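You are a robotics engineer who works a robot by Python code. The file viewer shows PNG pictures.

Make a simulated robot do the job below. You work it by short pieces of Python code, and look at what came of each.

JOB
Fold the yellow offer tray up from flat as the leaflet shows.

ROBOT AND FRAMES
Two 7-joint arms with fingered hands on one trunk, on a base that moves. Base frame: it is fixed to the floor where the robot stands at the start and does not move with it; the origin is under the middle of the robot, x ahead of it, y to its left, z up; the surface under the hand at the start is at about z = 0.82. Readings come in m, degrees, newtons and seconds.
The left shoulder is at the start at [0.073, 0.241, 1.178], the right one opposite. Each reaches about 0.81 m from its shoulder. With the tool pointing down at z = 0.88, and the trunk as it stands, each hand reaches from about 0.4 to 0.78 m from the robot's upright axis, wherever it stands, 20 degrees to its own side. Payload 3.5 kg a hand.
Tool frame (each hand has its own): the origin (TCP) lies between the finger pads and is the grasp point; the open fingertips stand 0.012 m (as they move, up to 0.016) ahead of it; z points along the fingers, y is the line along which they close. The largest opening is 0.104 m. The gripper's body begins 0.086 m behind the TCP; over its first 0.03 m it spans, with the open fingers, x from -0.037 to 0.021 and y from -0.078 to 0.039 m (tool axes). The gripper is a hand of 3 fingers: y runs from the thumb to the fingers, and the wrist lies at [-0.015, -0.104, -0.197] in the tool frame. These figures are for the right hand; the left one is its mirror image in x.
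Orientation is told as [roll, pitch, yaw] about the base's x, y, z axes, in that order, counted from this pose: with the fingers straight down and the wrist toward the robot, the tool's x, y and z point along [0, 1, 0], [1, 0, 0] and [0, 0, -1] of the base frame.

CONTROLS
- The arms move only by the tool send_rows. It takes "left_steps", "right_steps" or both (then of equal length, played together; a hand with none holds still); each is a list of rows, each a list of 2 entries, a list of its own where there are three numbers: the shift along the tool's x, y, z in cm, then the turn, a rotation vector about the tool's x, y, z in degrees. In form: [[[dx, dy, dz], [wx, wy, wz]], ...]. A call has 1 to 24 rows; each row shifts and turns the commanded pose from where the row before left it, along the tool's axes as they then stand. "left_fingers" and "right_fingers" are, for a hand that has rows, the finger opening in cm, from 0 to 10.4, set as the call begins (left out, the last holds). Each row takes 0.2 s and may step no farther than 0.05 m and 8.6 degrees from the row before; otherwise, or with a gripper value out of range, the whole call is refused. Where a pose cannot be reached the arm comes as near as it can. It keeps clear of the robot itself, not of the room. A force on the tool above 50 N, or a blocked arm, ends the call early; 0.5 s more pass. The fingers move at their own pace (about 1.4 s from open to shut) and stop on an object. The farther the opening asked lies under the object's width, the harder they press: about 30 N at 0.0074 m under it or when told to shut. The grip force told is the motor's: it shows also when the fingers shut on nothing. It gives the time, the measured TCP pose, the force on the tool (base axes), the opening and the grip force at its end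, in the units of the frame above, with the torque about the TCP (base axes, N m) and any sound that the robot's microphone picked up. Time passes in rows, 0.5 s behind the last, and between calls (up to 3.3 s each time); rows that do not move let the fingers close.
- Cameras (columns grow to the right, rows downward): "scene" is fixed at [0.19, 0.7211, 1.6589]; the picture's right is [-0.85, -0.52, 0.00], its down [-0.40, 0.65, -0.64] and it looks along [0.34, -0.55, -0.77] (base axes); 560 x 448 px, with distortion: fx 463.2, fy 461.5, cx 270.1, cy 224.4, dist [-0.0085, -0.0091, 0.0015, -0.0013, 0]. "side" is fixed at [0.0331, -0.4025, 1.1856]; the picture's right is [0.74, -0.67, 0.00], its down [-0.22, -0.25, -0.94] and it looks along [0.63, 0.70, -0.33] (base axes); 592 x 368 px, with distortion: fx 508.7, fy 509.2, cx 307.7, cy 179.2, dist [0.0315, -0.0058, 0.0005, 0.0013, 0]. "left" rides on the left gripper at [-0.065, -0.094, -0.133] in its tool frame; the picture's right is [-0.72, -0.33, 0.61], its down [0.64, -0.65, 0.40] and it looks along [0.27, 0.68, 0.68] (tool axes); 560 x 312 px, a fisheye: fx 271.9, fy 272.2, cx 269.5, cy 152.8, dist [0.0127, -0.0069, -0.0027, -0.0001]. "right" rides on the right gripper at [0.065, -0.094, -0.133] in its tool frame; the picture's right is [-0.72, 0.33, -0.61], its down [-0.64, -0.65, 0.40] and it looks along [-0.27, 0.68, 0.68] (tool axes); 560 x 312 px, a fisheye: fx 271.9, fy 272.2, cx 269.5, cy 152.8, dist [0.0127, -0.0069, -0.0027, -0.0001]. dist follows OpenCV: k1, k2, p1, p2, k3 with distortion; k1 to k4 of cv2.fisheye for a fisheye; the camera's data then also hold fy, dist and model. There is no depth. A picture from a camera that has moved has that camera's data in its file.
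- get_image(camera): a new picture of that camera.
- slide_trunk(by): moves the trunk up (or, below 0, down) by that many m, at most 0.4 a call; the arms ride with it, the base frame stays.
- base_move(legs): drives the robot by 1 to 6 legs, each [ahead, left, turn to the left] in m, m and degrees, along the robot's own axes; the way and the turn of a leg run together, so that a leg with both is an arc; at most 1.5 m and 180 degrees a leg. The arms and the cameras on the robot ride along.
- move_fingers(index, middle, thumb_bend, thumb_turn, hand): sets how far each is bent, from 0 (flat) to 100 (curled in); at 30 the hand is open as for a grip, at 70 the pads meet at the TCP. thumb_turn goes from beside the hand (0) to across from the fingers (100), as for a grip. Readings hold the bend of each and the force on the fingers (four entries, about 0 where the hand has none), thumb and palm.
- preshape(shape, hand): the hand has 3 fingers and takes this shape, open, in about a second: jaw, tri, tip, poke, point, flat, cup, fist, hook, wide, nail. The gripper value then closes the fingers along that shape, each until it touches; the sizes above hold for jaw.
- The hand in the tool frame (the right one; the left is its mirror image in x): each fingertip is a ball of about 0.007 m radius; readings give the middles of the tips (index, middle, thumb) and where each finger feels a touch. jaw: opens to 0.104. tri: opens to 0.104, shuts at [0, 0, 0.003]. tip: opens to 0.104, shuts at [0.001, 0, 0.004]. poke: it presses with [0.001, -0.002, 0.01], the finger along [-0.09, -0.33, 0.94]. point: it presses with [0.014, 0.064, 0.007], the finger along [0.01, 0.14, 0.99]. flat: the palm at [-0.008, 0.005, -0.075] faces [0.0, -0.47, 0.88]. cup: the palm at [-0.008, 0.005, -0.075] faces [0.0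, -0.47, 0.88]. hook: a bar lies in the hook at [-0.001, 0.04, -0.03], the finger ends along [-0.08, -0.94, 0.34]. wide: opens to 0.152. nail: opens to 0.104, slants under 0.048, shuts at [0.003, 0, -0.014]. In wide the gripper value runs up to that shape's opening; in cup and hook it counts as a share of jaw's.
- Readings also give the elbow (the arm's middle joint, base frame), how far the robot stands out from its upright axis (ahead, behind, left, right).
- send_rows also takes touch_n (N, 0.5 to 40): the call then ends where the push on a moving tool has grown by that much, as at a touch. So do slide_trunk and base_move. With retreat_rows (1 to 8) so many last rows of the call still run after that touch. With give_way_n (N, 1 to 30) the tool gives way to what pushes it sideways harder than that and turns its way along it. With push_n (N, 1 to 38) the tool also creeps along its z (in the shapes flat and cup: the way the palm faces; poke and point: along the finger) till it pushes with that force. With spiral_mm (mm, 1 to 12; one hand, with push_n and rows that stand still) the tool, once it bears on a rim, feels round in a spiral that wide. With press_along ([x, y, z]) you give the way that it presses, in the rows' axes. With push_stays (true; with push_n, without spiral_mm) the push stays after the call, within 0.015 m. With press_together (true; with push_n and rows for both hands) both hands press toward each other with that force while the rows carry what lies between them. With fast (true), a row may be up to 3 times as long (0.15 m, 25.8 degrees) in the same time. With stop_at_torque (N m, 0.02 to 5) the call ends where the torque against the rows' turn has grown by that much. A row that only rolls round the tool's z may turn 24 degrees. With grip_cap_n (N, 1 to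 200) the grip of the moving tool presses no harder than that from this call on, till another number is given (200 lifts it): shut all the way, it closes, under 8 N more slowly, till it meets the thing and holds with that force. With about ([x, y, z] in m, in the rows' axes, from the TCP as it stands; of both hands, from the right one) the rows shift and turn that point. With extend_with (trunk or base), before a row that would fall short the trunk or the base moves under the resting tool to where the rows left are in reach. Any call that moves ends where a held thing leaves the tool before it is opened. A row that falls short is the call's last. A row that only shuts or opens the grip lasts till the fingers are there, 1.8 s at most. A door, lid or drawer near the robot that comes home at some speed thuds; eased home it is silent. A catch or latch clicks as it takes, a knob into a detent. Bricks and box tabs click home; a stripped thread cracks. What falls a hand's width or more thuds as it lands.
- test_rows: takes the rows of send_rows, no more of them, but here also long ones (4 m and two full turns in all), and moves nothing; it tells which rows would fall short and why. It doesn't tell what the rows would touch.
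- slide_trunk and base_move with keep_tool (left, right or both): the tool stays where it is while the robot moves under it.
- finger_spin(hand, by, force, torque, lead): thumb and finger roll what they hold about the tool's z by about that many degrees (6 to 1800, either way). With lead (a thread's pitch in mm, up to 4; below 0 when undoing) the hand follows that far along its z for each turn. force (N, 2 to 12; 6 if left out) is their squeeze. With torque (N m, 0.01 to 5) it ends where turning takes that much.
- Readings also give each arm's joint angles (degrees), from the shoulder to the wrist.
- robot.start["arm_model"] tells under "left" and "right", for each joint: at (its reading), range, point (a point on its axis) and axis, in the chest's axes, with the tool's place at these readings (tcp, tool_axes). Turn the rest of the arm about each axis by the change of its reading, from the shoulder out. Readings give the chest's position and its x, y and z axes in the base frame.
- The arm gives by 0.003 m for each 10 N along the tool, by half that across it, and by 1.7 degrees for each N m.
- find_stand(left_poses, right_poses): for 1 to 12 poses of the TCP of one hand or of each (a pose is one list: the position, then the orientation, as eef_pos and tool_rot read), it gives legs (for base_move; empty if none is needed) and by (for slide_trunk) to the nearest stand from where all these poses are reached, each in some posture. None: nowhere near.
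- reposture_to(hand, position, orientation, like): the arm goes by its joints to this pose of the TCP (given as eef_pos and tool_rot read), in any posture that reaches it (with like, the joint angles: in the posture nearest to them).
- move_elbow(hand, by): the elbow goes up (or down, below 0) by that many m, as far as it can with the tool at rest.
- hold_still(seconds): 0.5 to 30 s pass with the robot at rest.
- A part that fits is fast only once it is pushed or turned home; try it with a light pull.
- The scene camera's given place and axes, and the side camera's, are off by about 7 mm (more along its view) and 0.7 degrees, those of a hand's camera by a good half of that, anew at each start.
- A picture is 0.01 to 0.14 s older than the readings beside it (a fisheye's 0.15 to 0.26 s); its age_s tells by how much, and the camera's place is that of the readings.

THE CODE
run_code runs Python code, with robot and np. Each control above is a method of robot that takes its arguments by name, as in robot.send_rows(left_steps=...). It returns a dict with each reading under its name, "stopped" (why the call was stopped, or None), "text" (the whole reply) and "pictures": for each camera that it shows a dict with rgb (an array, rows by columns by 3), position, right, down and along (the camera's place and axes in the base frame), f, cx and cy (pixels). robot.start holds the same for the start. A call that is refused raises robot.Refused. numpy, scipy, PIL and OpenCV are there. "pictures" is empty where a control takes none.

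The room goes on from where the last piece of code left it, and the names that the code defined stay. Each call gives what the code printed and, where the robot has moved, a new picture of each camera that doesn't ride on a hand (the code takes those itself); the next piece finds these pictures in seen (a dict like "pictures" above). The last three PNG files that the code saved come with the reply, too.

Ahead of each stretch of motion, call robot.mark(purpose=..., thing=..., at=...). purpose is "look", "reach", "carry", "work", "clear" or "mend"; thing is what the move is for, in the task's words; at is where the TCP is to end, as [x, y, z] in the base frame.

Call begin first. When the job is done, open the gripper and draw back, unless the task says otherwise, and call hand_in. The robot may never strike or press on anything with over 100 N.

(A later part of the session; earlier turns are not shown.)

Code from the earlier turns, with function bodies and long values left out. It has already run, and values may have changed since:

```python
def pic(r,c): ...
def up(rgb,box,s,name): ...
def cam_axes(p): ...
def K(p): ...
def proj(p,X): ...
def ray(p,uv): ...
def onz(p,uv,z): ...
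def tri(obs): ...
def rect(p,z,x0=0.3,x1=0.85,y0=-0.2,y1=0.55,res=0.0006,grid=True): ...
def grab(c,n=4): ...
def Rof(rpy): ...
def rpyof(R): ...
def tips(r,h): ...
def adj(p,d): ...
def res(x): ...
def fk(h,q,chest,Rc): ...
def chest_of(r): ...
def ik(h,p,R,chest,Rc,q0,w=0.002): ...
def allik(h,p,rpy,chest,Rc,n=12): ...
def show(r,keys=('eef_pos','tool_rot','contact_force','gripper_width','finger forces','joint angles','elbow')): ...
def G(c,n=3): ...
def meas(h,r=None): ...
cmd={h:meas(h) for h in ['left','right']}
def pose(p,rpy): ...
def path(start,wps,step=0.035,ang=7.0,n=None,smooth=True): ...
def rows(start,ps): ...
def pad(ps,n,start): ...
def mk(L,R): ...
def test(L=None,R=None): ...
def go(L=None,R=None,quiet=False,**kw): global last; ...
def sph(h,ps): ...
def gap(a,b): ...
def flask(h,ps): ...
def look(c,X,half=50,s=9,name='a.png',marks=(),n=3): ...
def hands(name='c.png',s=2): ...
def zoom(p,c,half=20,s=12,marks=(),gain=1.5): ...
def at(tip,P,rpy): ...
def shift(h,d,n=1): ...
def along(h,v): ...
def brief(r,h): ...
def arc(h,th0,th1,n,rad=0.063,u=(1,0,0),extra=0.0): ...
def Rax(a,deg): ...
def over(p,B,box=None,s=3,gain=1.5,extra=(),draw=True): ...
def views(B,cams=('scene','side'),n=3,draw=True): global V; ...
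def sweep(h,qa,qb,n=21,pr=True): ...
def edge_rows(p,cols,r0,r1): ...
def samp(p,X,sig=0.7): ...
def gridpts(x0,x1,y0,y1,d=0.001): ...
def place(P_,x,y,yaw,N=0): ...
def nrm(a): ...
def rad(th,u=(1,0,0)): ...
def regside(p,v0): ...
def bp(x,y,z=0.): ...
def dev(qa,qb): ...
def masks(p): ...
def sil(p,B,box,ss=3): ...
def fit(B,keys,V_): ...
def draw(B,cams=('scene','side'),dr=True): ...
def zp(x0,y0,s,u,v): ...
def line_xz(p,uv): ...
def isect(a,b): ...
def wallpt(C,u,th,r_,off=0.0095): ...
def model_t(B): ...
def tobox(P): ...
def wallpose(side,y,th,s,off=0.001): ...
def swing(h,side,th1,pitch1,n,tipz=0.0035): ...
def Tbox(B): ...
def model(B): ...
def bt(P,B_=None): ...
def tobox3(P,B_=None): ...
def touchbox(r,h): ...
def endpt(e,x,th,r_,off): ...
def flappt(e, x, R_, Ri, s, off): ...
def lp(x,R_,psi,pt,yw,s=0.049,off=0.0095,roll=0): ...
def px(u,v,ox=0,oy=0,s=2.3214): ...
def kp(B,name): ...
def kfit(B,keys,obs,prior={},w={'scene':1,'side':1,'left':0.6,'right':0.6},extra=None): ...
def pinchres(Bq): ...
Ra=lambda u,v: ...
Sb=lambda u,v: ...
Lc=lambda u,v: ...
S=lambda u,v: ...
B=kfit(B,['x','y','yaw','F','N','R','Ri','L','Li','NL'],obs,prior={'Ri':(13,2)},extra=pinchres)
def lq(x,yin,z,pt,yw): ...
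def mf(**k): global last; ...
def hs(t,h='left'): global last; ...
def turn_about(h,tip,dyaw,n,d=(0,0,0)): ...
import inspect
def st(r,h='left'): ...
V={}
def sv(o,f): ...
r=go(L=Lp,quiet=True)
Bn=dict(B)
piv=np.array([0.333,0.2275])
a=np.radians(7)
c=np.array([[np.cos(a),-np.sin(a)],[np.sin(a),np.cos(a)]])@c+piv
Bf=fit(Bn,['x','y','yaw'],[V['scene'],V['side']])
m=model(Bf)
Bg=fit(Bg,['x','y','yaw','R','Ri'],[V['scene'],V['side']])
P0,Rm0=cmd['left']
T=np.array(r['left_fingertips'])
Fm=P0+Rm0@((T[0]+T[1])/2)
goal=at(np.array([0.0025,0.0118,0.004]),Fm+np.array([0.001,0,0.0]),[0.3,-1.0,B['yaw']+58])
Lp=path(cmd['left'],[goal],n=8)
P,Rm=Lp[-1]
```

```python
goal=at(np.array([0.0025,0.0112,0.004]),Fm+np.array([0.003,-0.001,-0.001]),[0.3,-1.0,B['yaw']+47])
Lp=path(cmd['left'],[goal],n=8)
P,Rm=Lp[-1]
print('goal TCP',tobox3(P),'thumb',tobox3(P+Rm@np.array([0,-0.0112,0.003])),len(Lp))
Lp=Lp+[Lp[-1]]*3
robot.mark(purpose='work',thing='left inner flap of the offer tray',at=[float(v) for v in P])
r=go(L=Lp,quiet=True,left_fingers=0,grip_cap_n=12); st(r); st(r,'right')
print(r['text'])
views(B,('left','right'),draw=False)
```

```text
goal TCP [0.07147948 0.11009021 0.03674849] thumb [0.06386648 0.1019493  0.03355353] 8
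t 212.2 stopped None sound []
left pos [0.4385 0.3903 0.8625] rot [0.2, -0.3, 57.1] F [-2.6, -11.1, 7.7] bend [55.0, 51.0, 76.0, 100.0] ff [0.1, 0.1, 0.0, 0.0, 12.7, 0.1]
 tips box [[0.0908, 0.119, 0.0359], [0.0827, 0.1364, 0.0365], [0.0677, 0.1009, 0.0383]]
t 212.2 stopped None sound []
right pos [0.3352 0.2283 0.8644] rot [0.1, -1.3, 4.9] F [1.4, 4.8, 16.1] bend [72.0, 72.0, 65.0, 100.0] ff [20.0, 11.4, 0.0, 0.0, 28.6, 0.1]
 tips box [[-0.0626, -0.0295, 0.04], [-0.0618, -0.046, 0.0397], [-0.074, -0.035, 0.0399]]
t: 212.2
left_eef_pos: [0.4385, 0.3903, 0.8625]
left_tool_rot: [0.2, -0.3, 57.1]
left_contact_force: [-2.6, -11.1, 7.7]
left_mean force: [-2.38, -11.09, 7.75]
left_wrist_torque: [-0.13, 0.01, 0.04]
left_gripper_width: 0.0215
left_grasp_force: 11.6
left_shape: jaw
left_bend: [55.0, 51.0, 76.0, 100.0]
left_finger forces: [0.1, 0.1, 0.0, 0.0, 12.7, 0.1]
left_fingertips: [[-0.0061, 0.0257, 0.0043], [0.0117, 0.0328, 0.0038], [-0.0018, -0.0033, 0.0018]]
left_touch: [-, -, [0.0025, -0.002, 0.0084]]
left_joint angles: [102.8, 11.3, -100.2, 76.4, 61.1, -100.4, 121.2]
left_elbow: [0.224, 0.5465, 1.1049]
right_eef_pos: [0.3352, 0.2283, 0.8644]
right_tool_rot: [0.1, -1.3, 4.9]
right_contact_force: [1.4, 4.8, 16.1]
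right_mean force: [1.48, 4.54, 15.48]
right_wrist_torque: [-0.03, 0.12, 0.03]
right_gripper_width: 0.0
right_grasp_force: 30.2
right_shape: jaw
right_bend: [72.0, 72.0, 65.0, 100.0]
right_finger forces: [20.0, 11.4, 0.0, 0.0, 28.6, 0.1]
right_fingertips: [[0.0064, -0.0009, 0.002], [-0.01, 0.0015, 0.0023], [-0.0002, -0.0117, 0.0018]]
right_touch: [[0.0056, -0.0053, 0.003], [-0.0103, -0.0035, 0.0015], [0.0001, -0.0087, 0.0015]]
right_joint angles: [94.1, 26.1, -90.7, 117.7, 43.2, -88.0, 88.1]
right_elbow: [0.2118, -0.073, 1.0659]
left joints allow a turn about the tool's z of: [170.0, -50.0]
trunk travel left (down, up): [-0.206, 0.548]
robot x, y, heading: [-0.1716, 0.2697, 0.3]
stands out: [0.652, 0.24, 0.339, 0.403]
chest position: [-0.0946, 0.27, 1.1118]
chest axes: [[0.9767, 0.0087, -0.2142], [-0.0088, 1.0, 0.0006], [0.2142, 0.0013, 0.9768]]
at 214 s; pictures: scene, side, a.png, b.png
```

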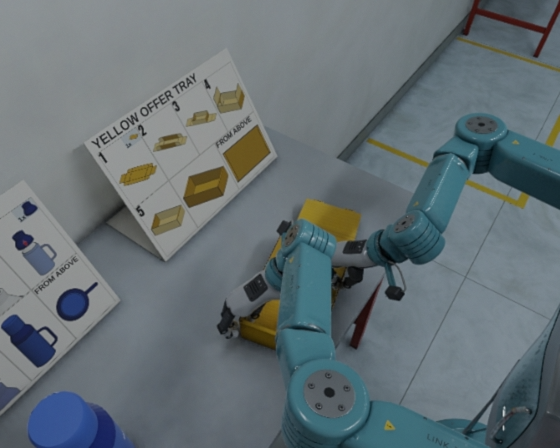

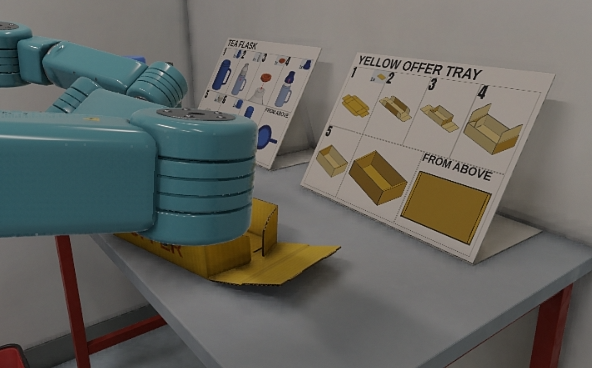

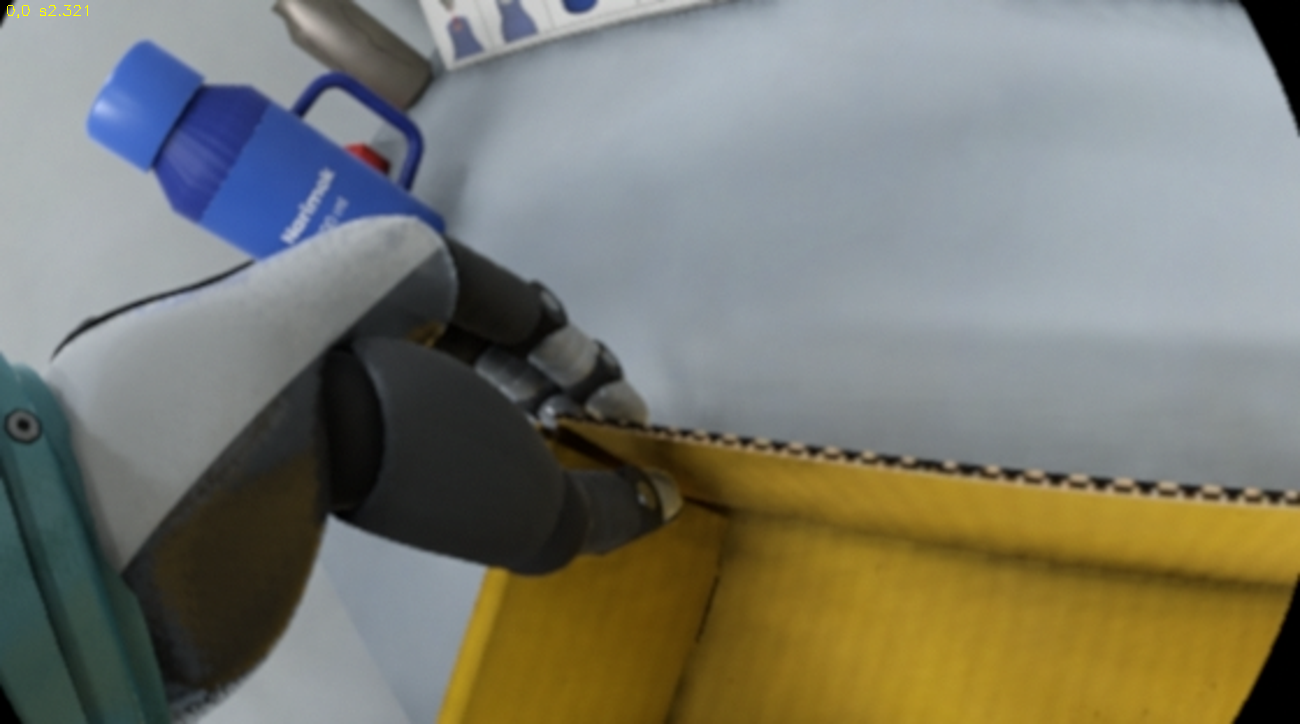

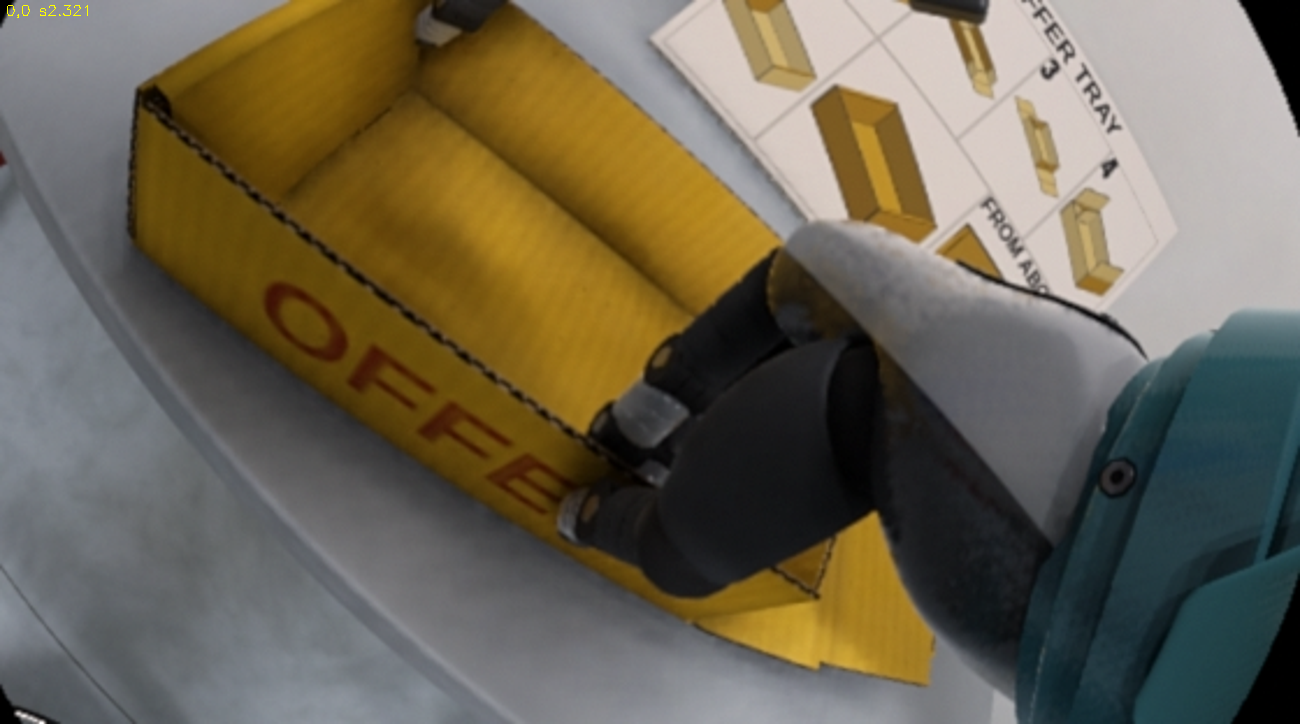

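```python
r=robot.hold_still(seconds=0.5); st(r); st(r,'right'); print(r['left_touch'], r['left_fingertips'], r['left_grasp_force'])
views(B,('left','right','scene'),n=5,draw=False)
B2=dict(B); B2['Li']=160
sv(over(V['right'],B2,box=(40,0,240,130),s=6,draw=True),'a.png')
sv(over(V['left'],B2,box=(180,130,400,312),s=5,draw=False),'b.png')
sv(over(V['scene'],B2,box=(200,270,320,370),s=9,draw=False),'c.png')
```

```text
t 216.6 stopped None sound []
left pos [0.4385 0.3904 0.8625] rot [0.2, -0.3, 57.1] F [-2.6, -10.9, 7.9] bend [56.0, 51.0, 75.0, 100.0] ff [0.0, 0.0, 0.1, 0.1, 12.6, 0.1]
 tips box [[0.0908, 0.1191, 0.0359], [0.0828, 0.1365, 0.0365], [0.0678, 0.101, 0.0383]]
t 216.6 stopped None sound []
right pos [0.3353 0.2283 0.8644] rot [0.1, -1.3, 4.9] F [1.1, 4.9, 15.9] bend [72.0, 72.0, 65.0, 100.0] ff [20.1, 11.4, 0.1, 0.0, 28.6, 0.1]
 tips box [[-0.0625, -0.0295, 0.04], [-0.0617, -0.046, 0.0397], [-0.0739, -0.035, 0.0399]]
[None, None, [0.0018, -0.002, 0.0081]] [[-0.0061, 0.0257, 0.0043], [0.0117, 0.0328, 0.0038], [-0.0018, -0.0033, 0.0018]] 11.9
at 221 s; pictures: scene, side, a.png, b.png, c.png
```

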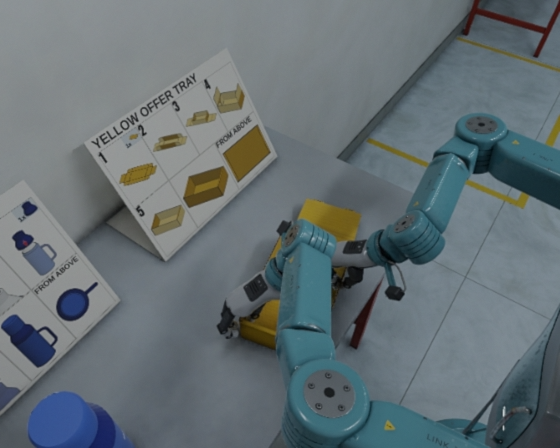

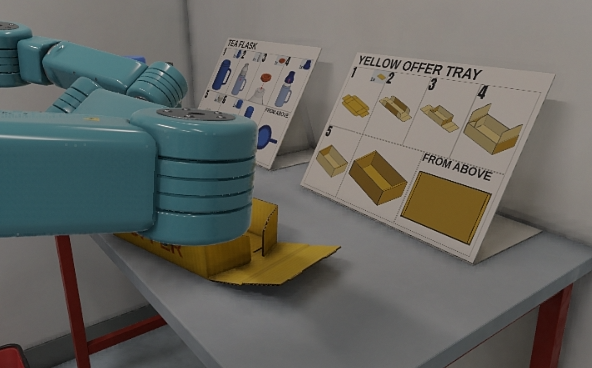

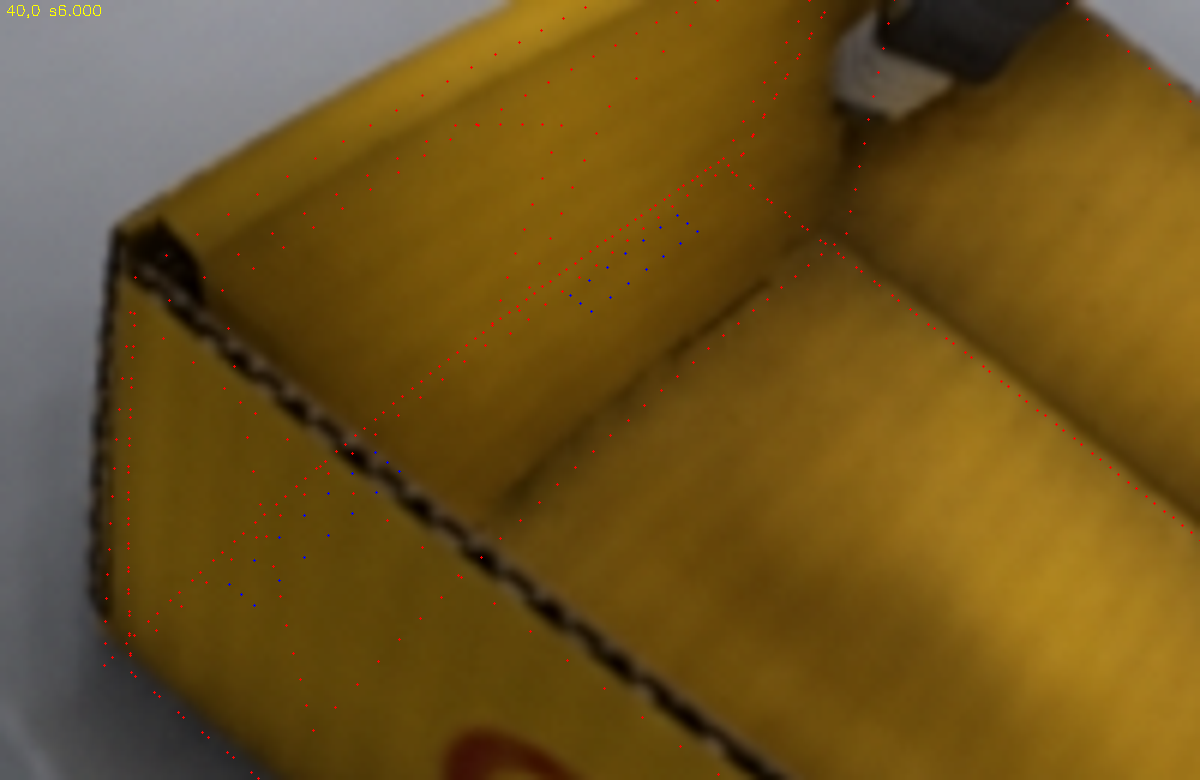

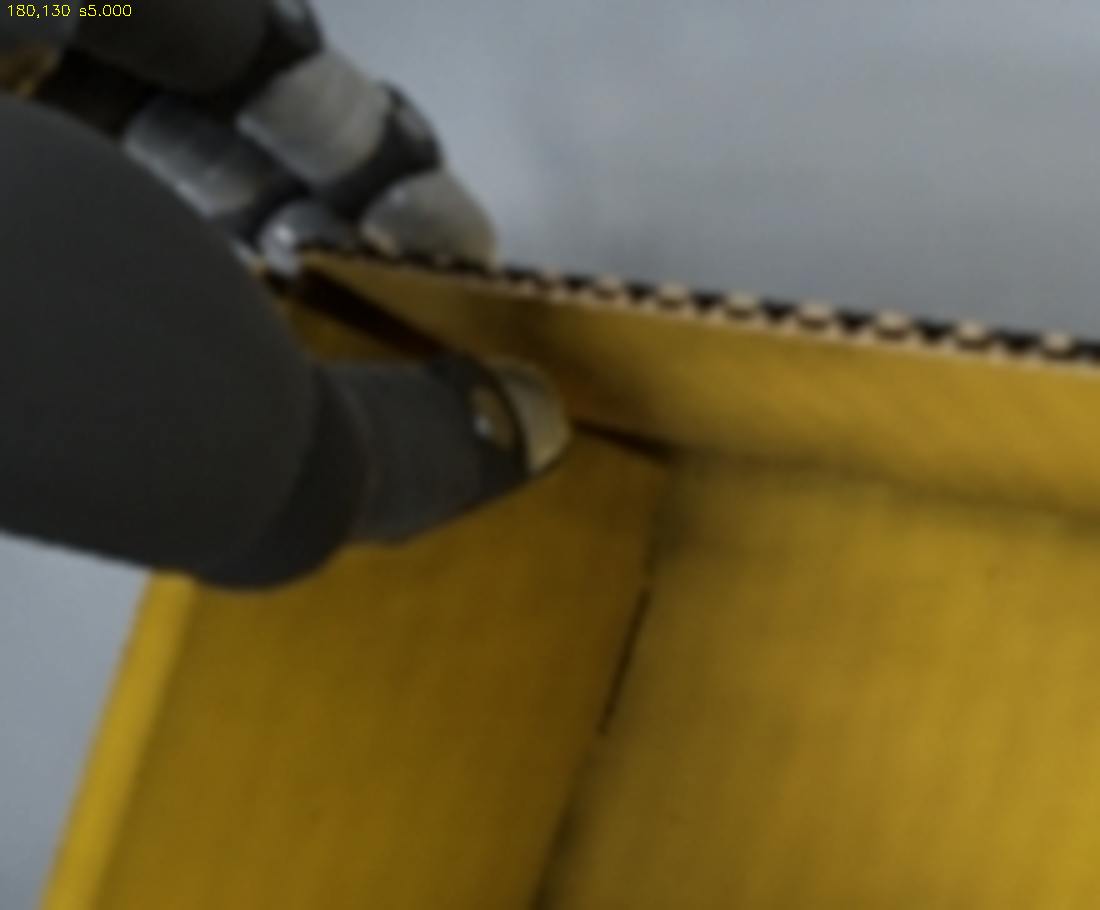

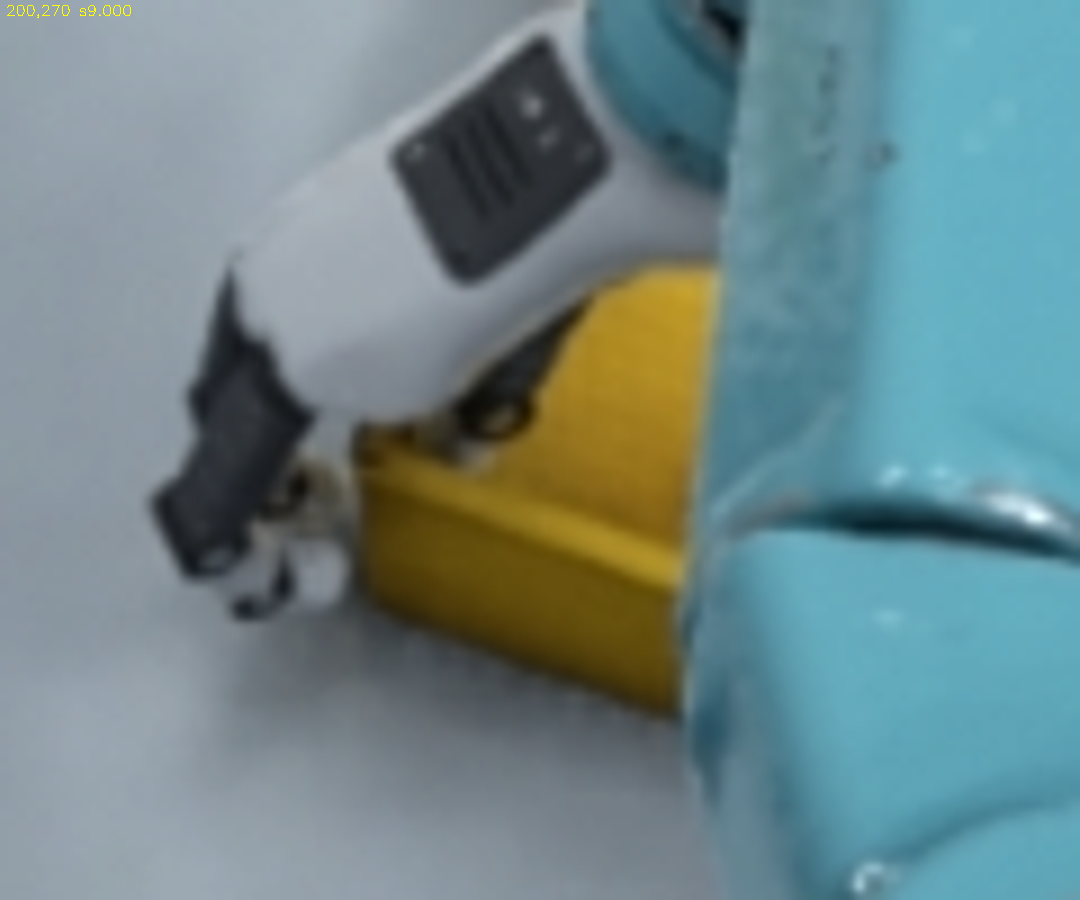

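```python
Lp=shift('left',np.array([-0.001,0.001,0.008]),4)
print(cmd['left'][0],Lp[-1][0])
Lp=Lp+[Lp[-1]]*2
robot.mark(purpose='work',thing='left inner flap of the offer tray',at=[float(v) for v in Lp[-1][0]])
r=go(L=Lp,quiet=True); st(r); st(r,'right'); print(r['left_touch'], r['left_fingertips'], r['left_grasp_force'])
views(B,('left','right','scene'),n=2,draw=False)
sv(over(V['right'],B2,box=(40,0,240,130),s=6,draw=True),'a.png')
sv(over(V['left'],B2,box=(180,130,400,312),s=5,draw=False),'b.png')
sv(over(V['scene'],B2,box=(200,270,320,370),s=9,draw=False),'c.png')
```

```text
[0.4402202  0.39627284 0.85914849] [0.4392202  0.39727284 0.86714849]
t 222.3 stopped None sound []
left pos [0.4377 0.3908 0.8663] rot [0.6, -0.3, 57.1] F [-3.7, -8.2, -0.2] bend [58.0, 54.0, 70.0, 100.0] ff [0.0, 0.0, 0.0, 0.0, 9.1, 0.0]
 tips box [[0.0887, 0.1174, 0.0411], [0.0796, 0.133, 0.0405], [0.0689, 0.1042, 0.0404]]
t 222.3 stopped None sound []
right pos [0.334  0.2291 0.8661] rot [0.1, -1.3, 5.0] F [1.2, 6.5, 14.3] bend [72.0, 72.0, 65.0, 100.0] ff [19.9, 12.1, 0.0, 0.0, 28.0, 0.1]
 tips box [[-0.0637, -0.0285, 0.0417], [-0.0628, -0.045, 0.0414], [-0.075, -0.034, 0.0416]]
[None, None, [-0.0012, 0.0045, 0.0047]] [[-0.0066, 0.0231, 0.0029], [0.0107, 0.0282, 0.0037], [-0.0013, -0.0001, 0.0035]] 12.1
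at 222 s; pictures: scene, side, a.png, b.png, c.png
```

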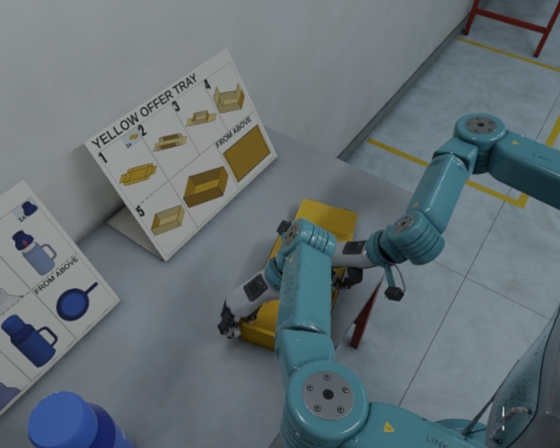

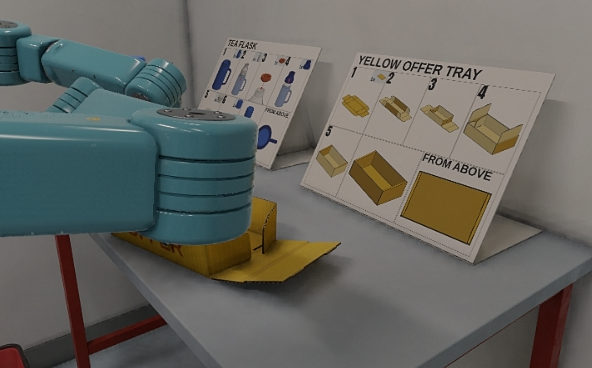

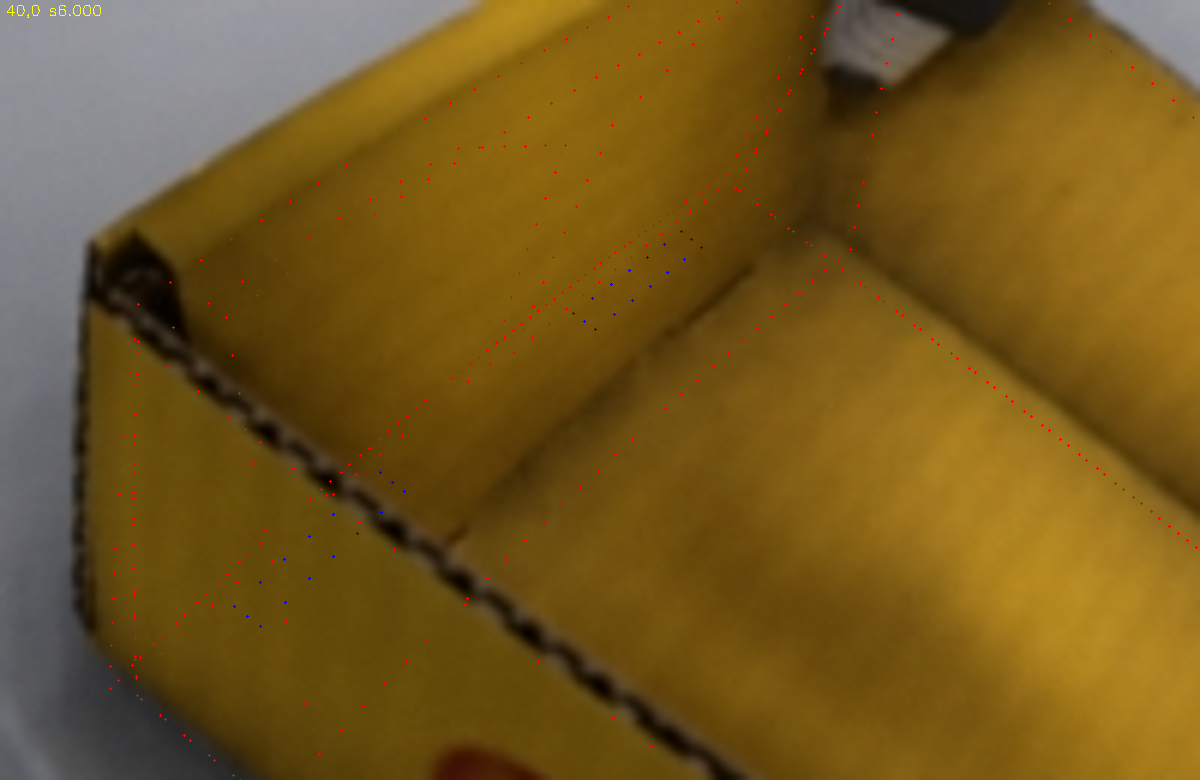

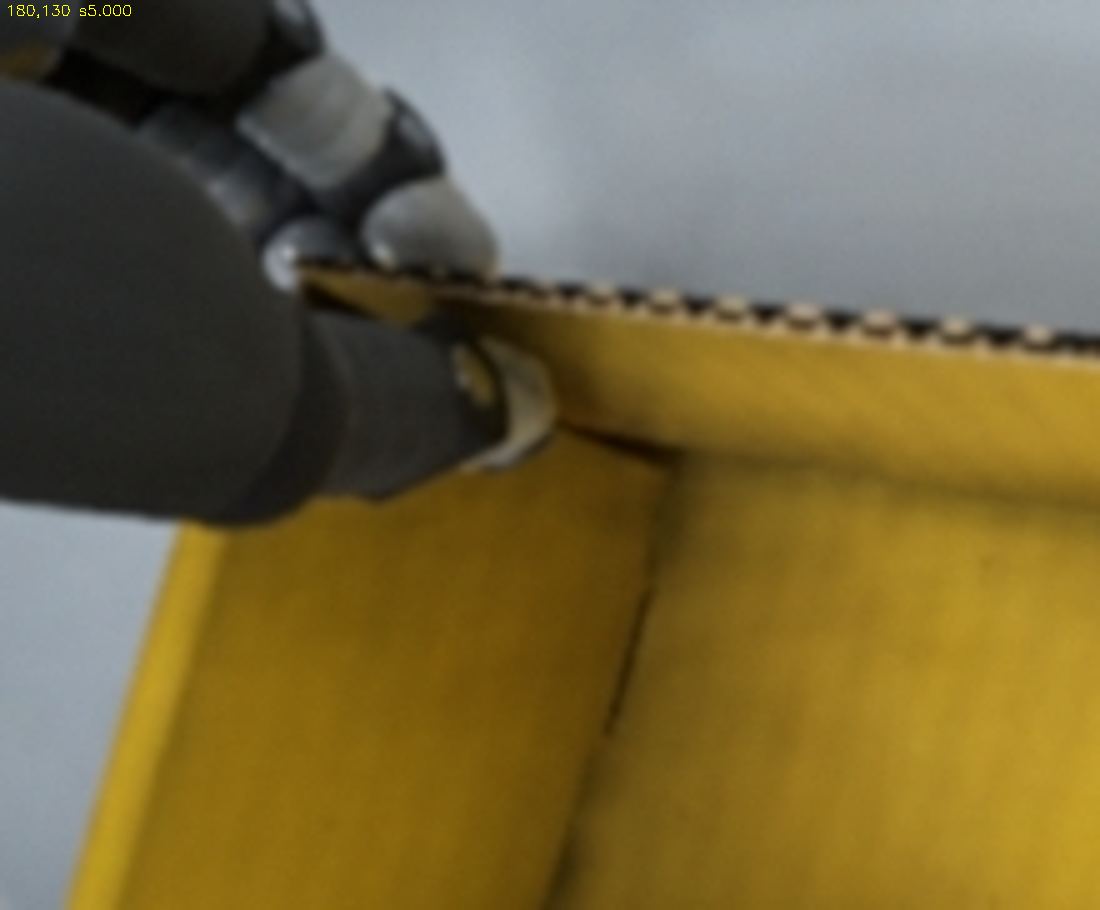

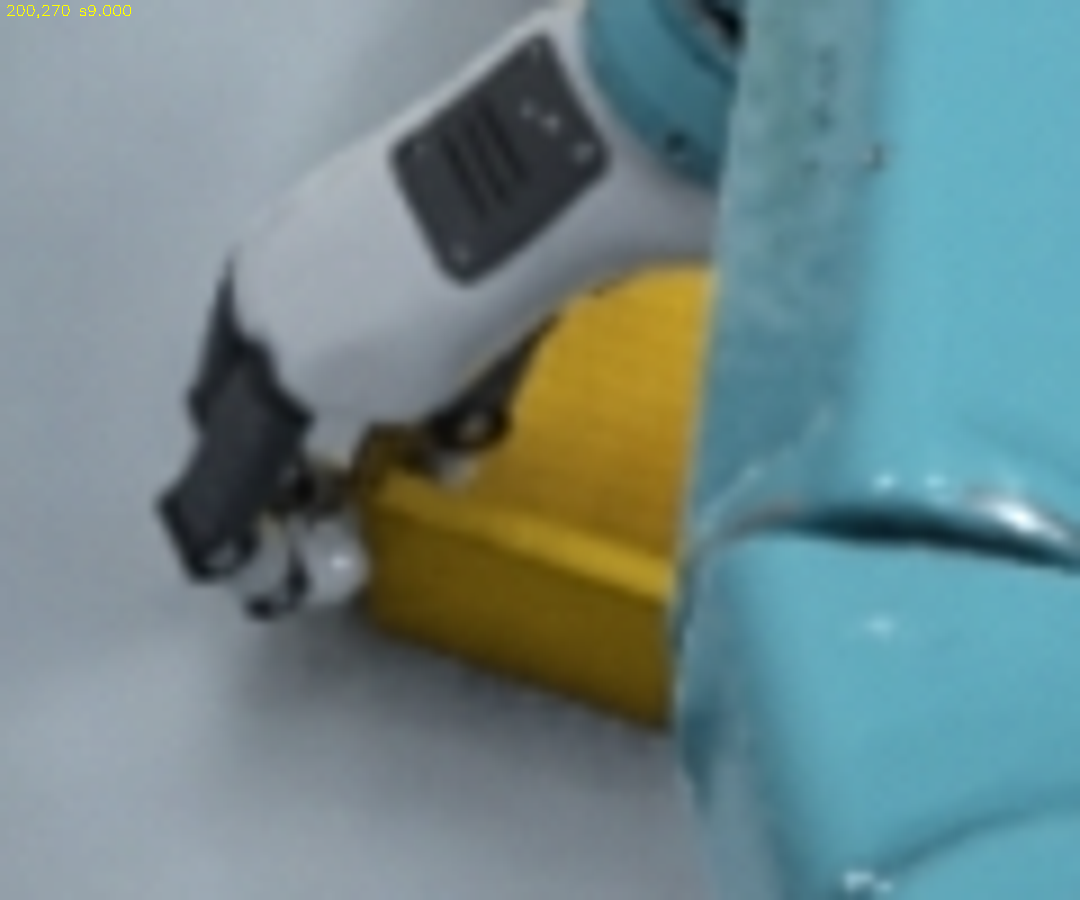

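```python
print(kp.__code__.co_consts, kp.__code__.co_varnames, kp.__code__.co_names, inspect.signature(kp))
m=model(B)
for k in m: print(k, np.round([tobox3(p) for p in m[k]],4).tolist())
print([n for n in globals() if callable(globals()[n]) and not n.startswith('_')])
views(B,('scene','side'),n=5,draw=False)
```

```text
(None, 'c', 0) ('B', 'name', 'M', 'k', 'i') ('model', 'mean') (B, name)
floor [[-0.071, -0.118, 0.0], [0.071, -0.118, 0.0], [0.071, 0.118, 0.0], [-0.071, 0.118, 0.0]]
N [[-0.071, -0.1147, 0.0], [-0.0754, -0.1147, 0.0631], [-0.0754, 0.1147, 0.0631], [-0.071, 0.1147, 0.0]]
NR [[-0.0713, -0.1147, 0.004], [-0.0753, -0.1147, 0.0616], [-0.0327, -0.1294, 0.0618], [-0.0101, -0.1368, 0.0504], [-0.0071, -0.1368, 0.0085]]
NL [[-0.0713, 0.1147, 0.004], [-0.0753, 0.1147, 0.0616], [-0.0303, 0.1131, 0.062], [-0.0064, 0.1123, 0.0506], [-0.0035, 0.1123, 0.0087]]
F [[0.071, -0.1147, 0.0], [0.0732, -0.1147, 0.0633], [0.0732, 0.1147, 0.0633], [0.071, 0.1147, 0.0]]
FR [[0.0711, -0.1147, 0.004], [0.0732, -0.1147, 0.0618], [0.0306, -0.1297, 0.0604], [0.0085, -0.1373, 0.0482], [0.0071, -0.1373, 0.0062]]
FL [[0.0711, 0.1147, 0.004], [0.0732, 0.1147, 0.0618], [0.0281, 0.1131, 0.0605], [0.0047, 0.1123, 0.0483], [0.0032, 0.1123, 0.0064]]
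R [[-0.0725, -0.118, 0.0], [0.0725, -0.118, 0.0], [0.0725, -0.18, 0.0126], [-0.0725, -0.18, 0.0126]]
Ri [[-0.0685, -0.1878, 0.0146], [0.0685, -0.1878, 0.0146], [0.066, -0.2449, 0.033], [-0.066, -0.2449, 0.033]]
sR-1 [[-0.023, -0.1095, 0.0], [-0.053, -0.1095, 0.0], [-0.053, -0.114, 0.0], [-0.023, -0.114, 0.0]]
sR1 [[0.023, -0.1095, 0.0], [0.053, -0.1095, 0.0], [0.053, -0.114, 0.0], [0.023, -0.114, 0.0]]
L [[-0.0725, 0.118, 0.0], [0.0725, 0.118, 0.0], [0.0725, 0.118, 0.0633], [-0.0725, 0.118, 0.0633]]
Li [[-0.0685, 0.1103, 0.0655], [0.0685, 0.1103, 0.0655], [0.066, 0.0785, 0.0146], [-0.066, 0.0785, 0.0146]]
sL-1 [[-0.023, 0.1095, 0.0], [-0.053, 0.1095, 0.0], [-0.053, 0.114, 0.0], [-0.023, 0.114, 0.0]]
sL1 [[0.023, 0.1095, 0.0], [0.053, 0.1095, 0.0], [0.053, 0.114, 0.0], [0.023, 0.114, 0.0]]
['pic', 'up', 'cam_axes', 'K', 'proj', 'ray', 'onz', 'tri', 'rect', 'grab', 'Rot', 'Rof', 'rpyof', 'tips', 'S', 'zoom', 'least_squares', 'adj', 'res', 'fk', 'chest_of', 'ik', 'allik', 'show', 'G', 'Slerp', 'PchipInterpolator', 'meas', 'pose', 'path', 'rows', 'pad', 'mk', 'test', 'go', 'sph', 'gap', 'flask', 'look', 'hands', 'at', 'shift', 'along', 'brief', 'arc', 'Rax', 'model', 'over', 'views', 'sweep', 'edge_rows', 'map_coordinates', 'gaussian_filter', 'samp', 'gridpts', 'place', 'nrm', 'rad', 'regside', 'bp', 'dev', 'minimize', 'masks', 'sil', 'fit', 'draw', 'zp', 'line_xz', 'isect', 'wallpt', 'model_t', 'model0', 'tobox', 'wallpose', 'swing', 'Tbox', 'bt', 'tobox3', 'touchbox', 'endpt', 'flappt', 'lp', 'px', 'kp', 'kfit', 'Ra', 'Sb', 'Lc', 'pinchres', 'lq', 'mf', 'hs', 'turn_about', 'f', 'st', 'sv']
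at 222 s; pictures: a.png, b.png
```

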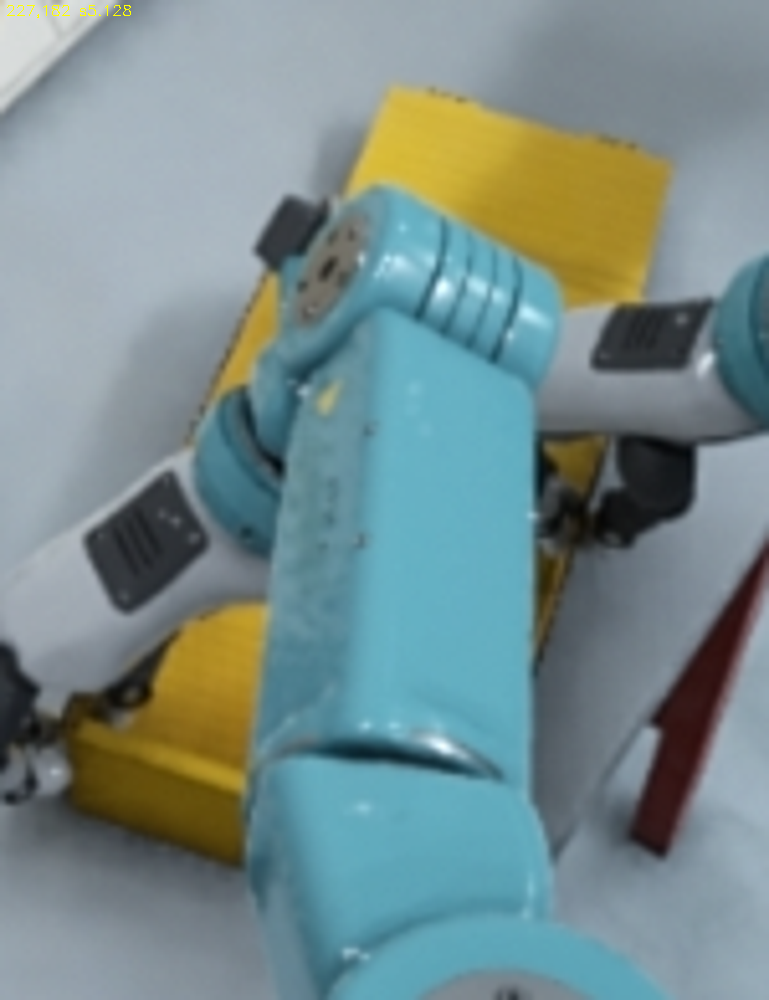

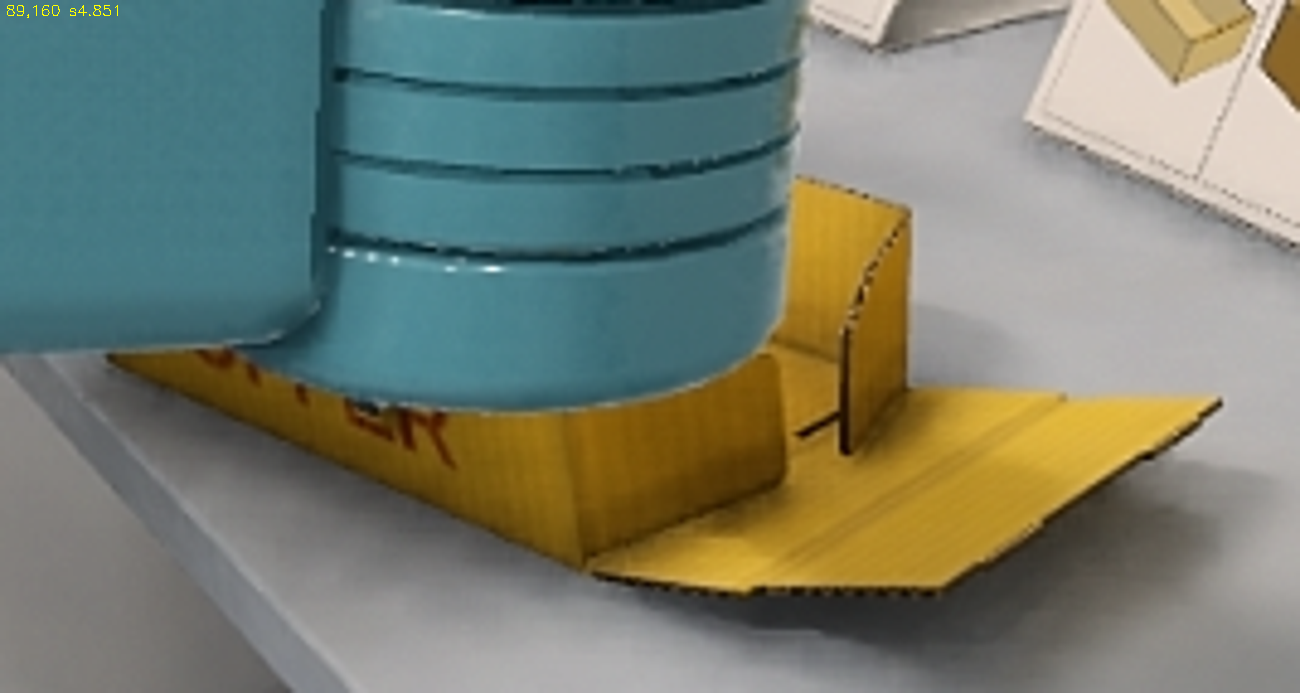

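```python
V['right']=G('right',5); V['left']=G('left',5)
def ppx(u,v,ox,oy,s): return (ox+u/s-0.5+0.5/s, oy+v/s-0.5+0.5/s)
print(px(100,100,10,10,5),ppx(100,100,10,10,5))
obs=[('side',('floor',0),px(585,570,89,160,4.851)),
('side',('F',1),px(910,210,89,160,4.851)),
('side',('Ri',2),px(1222,400,89,160,4.851)),
('side',('Ri',3),px(940,590,89,160,4.851)),
('side',('floor',3),px(110,360,89,160,4.851)),
('scene',('Ri',2),px(392,88,227,182,5.128)),
('scene',('Ri',3),px(673,162,227,182,5.128)),
('scene',('L',1),px(72,808,227,182,5.128)),
('scene',('L',2),px(70,738,227,182,5.128)),
('right',('N',2),px(97,290,40,0,6)),
('right',('floor',3),px(92,635,40,0,6)),
('right',('L',3),px(95,243,40,0,6)),
('left',('F',2),px(297,262,180,130,5)),
]
try:
    Bk=kfit(dict(B),['x','y','yaw','tip','z','rol','R','Ri','N','F','L'],obs,prior={})
    print(Bk)
except Exception as e:
    import traceback; traceback.print_exc()
```

```text
[29.5 29.5] (29.6, 29.6)
side ('floor', 0) [0.7 0. ]
side ('F', 1) [-0.4 -0.4]
side ('Ri', 2) [-0.2  0.6]
side ('Ri', 3) [-0.6 -0.2]
side ('floor', 3) [-0.7 -0.3]
scene ('Ri', 2) [-0.2 -0.2]
scene ('Ri', 3) [0.4 0.2]
scene ('L', 1) [0.8 0.7]
scene ('L', 2) [-1.   0.2]
right ('N', 2) [1.1 1.4]
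right ('floor', 3) [0.7 0.2]
right ('L', 3) [ 0.8 -0.1]
left ('F', 2) [-0.7 -0.6]
{'x': 0.3929, 'y': 0.2833, 'yaw': 11.3483, 'N': 84.6584, 'NR': 71.0, 'NL': 92.0, 'tip': -0.1594, 'F': 84.2806, 'FL': 92.0, 'FR': 70.5702, 'rol': -0.1278, 'z': 0.8224, 'R': 15.9276, 'Ri': -0.001, 'L': 87.9438, 'Li': 148.0}
{'x': 0.3929, 'y': 0.2833, 'yaw': 11.3483, 'N': 84.6584, 'NR': 71.0, 'NL': 92.0, 'tip': -0.1594, 'F': 84.2806, 'FL': 92.0, 'FR': 70.5702, 'rol': -0.1278, 'z': 0.8224, 'R': 15.9276, 'Ri': -0.001, 'L': 87.9438, 'Li': 148.0}
at 222 s; pictures: none, as the robot has not moved
```

```python
B.update(Bk)
st(r); st(r,'right')
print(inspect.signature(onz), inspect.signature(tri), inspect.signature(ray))
for c,pts in (('left',[px(672,460,180,130,5),px(648,590,180,130,5),px(610,735,180,130,5)]),('right',[px(812,222,40,0,6),px(750,268,40,0,6),px(675,335,40,0,6),px(467,528,40,0,6)])):
    for uv in pts:
        try:
            print(c,np.round(tobox3(onz(V[c],uv,0.8234)),4))
        except Exception as e:
            print(c,np.round(tobox3(onz(V[c],uv[0],uv[1],0.8234)),4))
B['Li']=158
sv(over(V['right'],B,box=(40,0,240,130),s=6,draw=True),'a.png')
sv(over(V['left'],B,box=(180,130,400,312),s=5,draw=True),'b.png')
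```

```text
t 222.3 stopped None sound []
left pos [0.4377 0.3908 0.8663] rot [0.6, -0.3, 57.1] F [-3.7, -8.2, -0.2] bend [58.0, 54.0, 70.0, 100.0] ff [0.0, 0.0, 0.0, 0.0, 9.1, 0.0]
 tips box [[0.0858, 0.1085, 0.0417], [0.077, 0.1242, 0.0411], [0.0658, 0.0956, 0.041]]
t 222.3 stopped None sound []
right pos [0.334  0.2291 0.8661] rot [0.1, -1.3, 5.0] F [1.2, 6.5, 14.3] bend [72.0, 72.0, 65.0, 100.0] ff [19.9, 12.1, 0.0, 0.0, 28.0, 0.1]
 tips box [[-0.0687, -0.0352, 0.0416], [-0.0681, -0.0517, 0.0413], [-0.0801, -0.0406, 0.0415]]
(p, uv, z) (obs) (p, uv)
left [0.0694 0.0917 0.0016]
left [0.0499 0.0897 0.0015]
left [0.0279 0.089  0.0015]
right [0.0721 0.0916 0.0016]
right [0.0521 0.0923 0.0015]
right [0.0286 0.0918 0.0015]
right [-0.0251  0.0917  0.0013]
at 222 s; pictures: a.png, b.png
```

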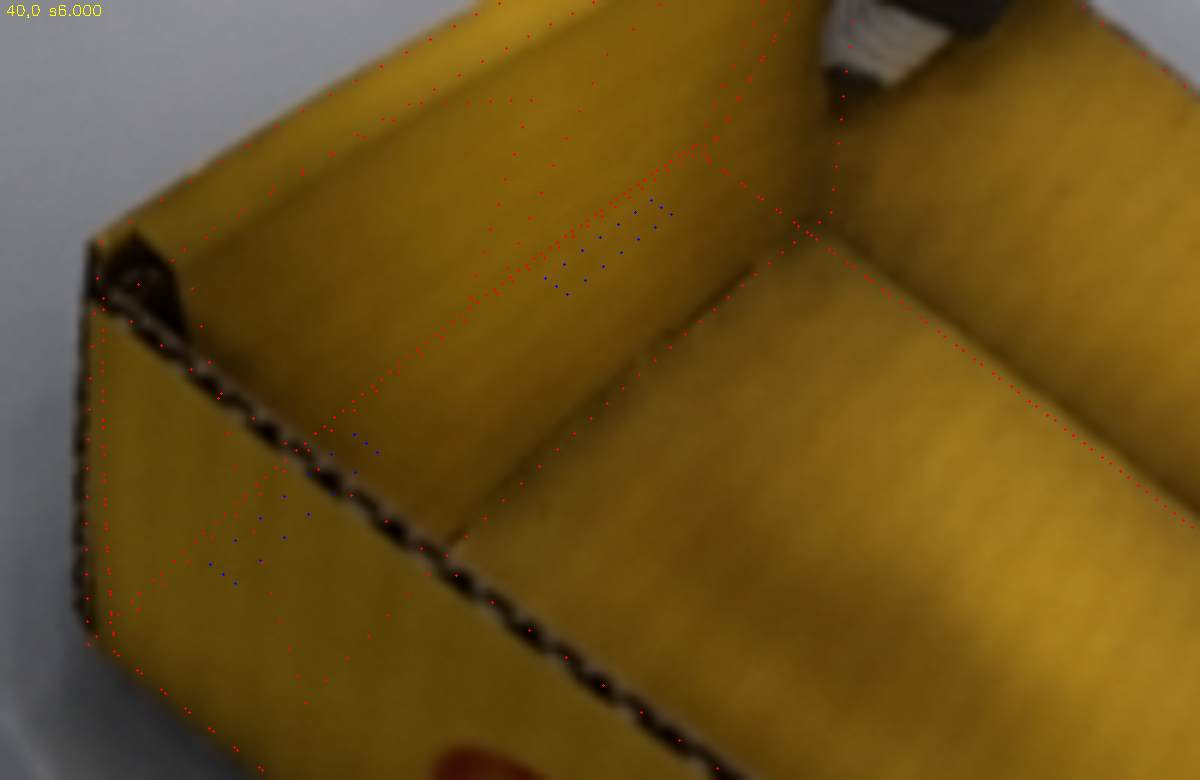

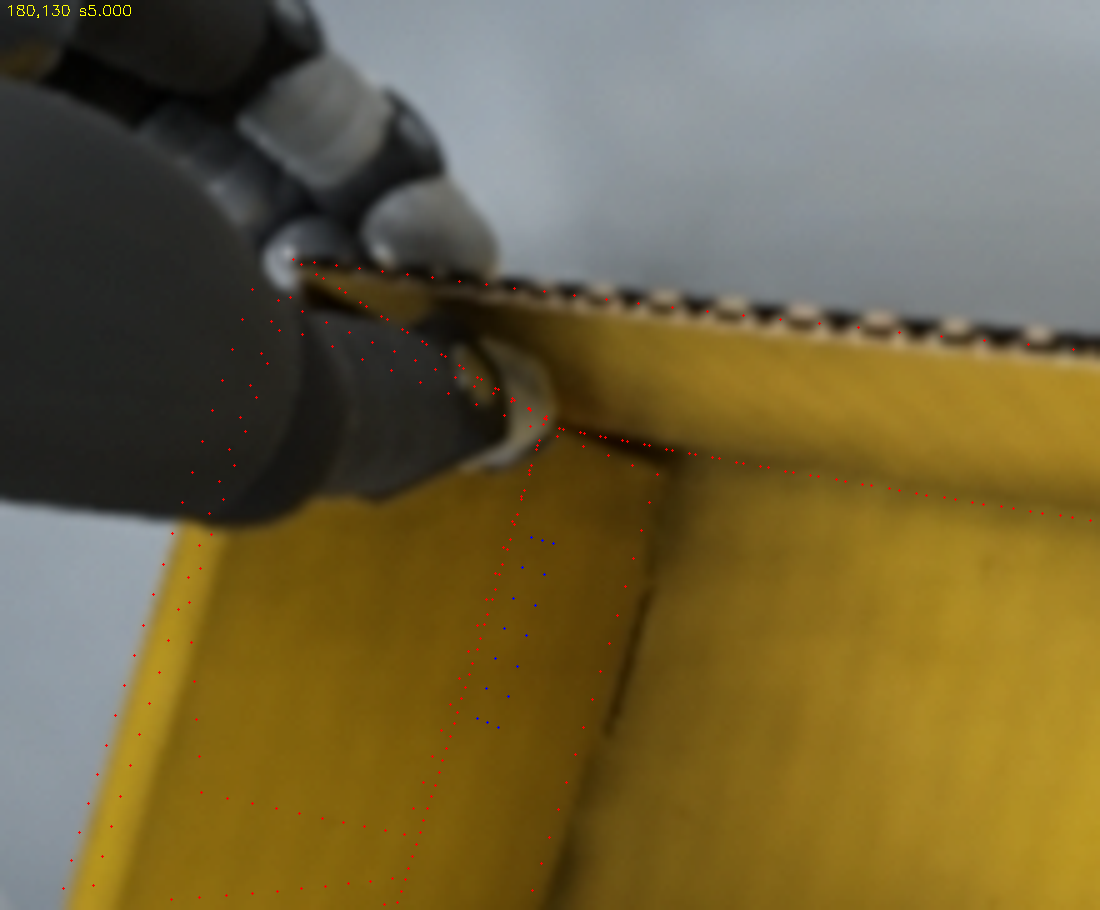

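```python
def bpt(x,y,z): return bt(np.array([x,y,z]))
print(tobox3(bpt(0.01,0.02,0.03)))
T4=np.array([0,-0.027,0.0038]); I4=np.array([-0.006,0.027,0.004]); M4=np.array([0.011,0.027,0.004])
def thp(x,y,z,yw,pt=-0.5,T=T4): return at(T,bpt(x,y,z),[0.3,pt,B['yaw']+yw])
cmd['left']=(np.array(r['left_eef_pos']),Rof(r['left_tool_rot']))
w1=thp(0.060,0.089,0.038,51); w2=thp(0.047,0.086,0.030,64); w3=thp(0.036,0.088,0.024,73)
Lp=path(cmd['left'],[w1],n=4)+path(w1,[w2,w3],n=5)
for p in Lp:
    P,Rm=p
    print(np.round(tobox3(P),4),[np.round(tobox3(P+Rm@t),3).tolist() for t in (I4,M4,T4)],gap(p,meas('right',r)))
test(L=Lp)
```

```text
[0.01 0.02 0.03]
[0.068  0.0998 0.0439] [[0.091, 0.116, 0.04], [0.078, 0.127, 0.04], [0.05, 0.08, 0.04]] (np.float64(0.044), (4, 1))
[0.071  0.1032 0.0433] [[0.093, 0.119, 0.04], [0.081, 0.131, 0.04], [0.053, 0.083, 0.039]] (np.float64(0.047), (4, 1))
[0.074  0.1066 0.0427] [[0.096, 0.123, 0.039], [0.083, 0.134, 0.039], [0.057, 0.086, 0.039]] (np.float64(0.051), (4, 1))
[0.077  0.1099 0.0421] [[0.099, 0.127, 0.038], [0.085, 0.138, 0.039], [0.06, 0.089, 0.038]] (np.float64(0.053), (4, 0))
[0.0712 0.1093 0.0395] [[0.092, 0.128, 0.036], [0.078, 0.138, 0.036], [0.056, 0.087, 0.035]] (np.float64(0.048), (4, 0))
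[0.065  0.1094 0.0368] [[0.084, 0.13, 0.033], [0.069, 0.138, 0.033], [0.051, 0.086, 0.033]] (np.float64(0.043), (4, 0))
[0.0585 0.1103 0.034 ] [[0.076, 0.132, 0.03], [0.06, 0.139, 0.03], [0.047, 0.086, 0.03]] (np.float64(0.039), (4, 0))
[0.0515 0.1118 0.0311] [[0.067, 0.135, 0.027], [0.051, 0.141, 0.027], [0.042, 0.087, 0.027]] (np.float64(0.035), (4, 0))
[0.0439 0.1138 0.0281] [[0.058, 0.138, 0.024], [0.041, 0.143, 0.024], [0.036, 0.088, 0.024]] (np.float64(0.032), (4, 0))
every row is in reach
left fingertips at the last pose, as now bent (base frame): [[0.422, 0.432, 0.847], [0.406, 0.438, 0.847], [0.416, 0.409, 0.847]]
at 222 s; pictures: scene, side
```

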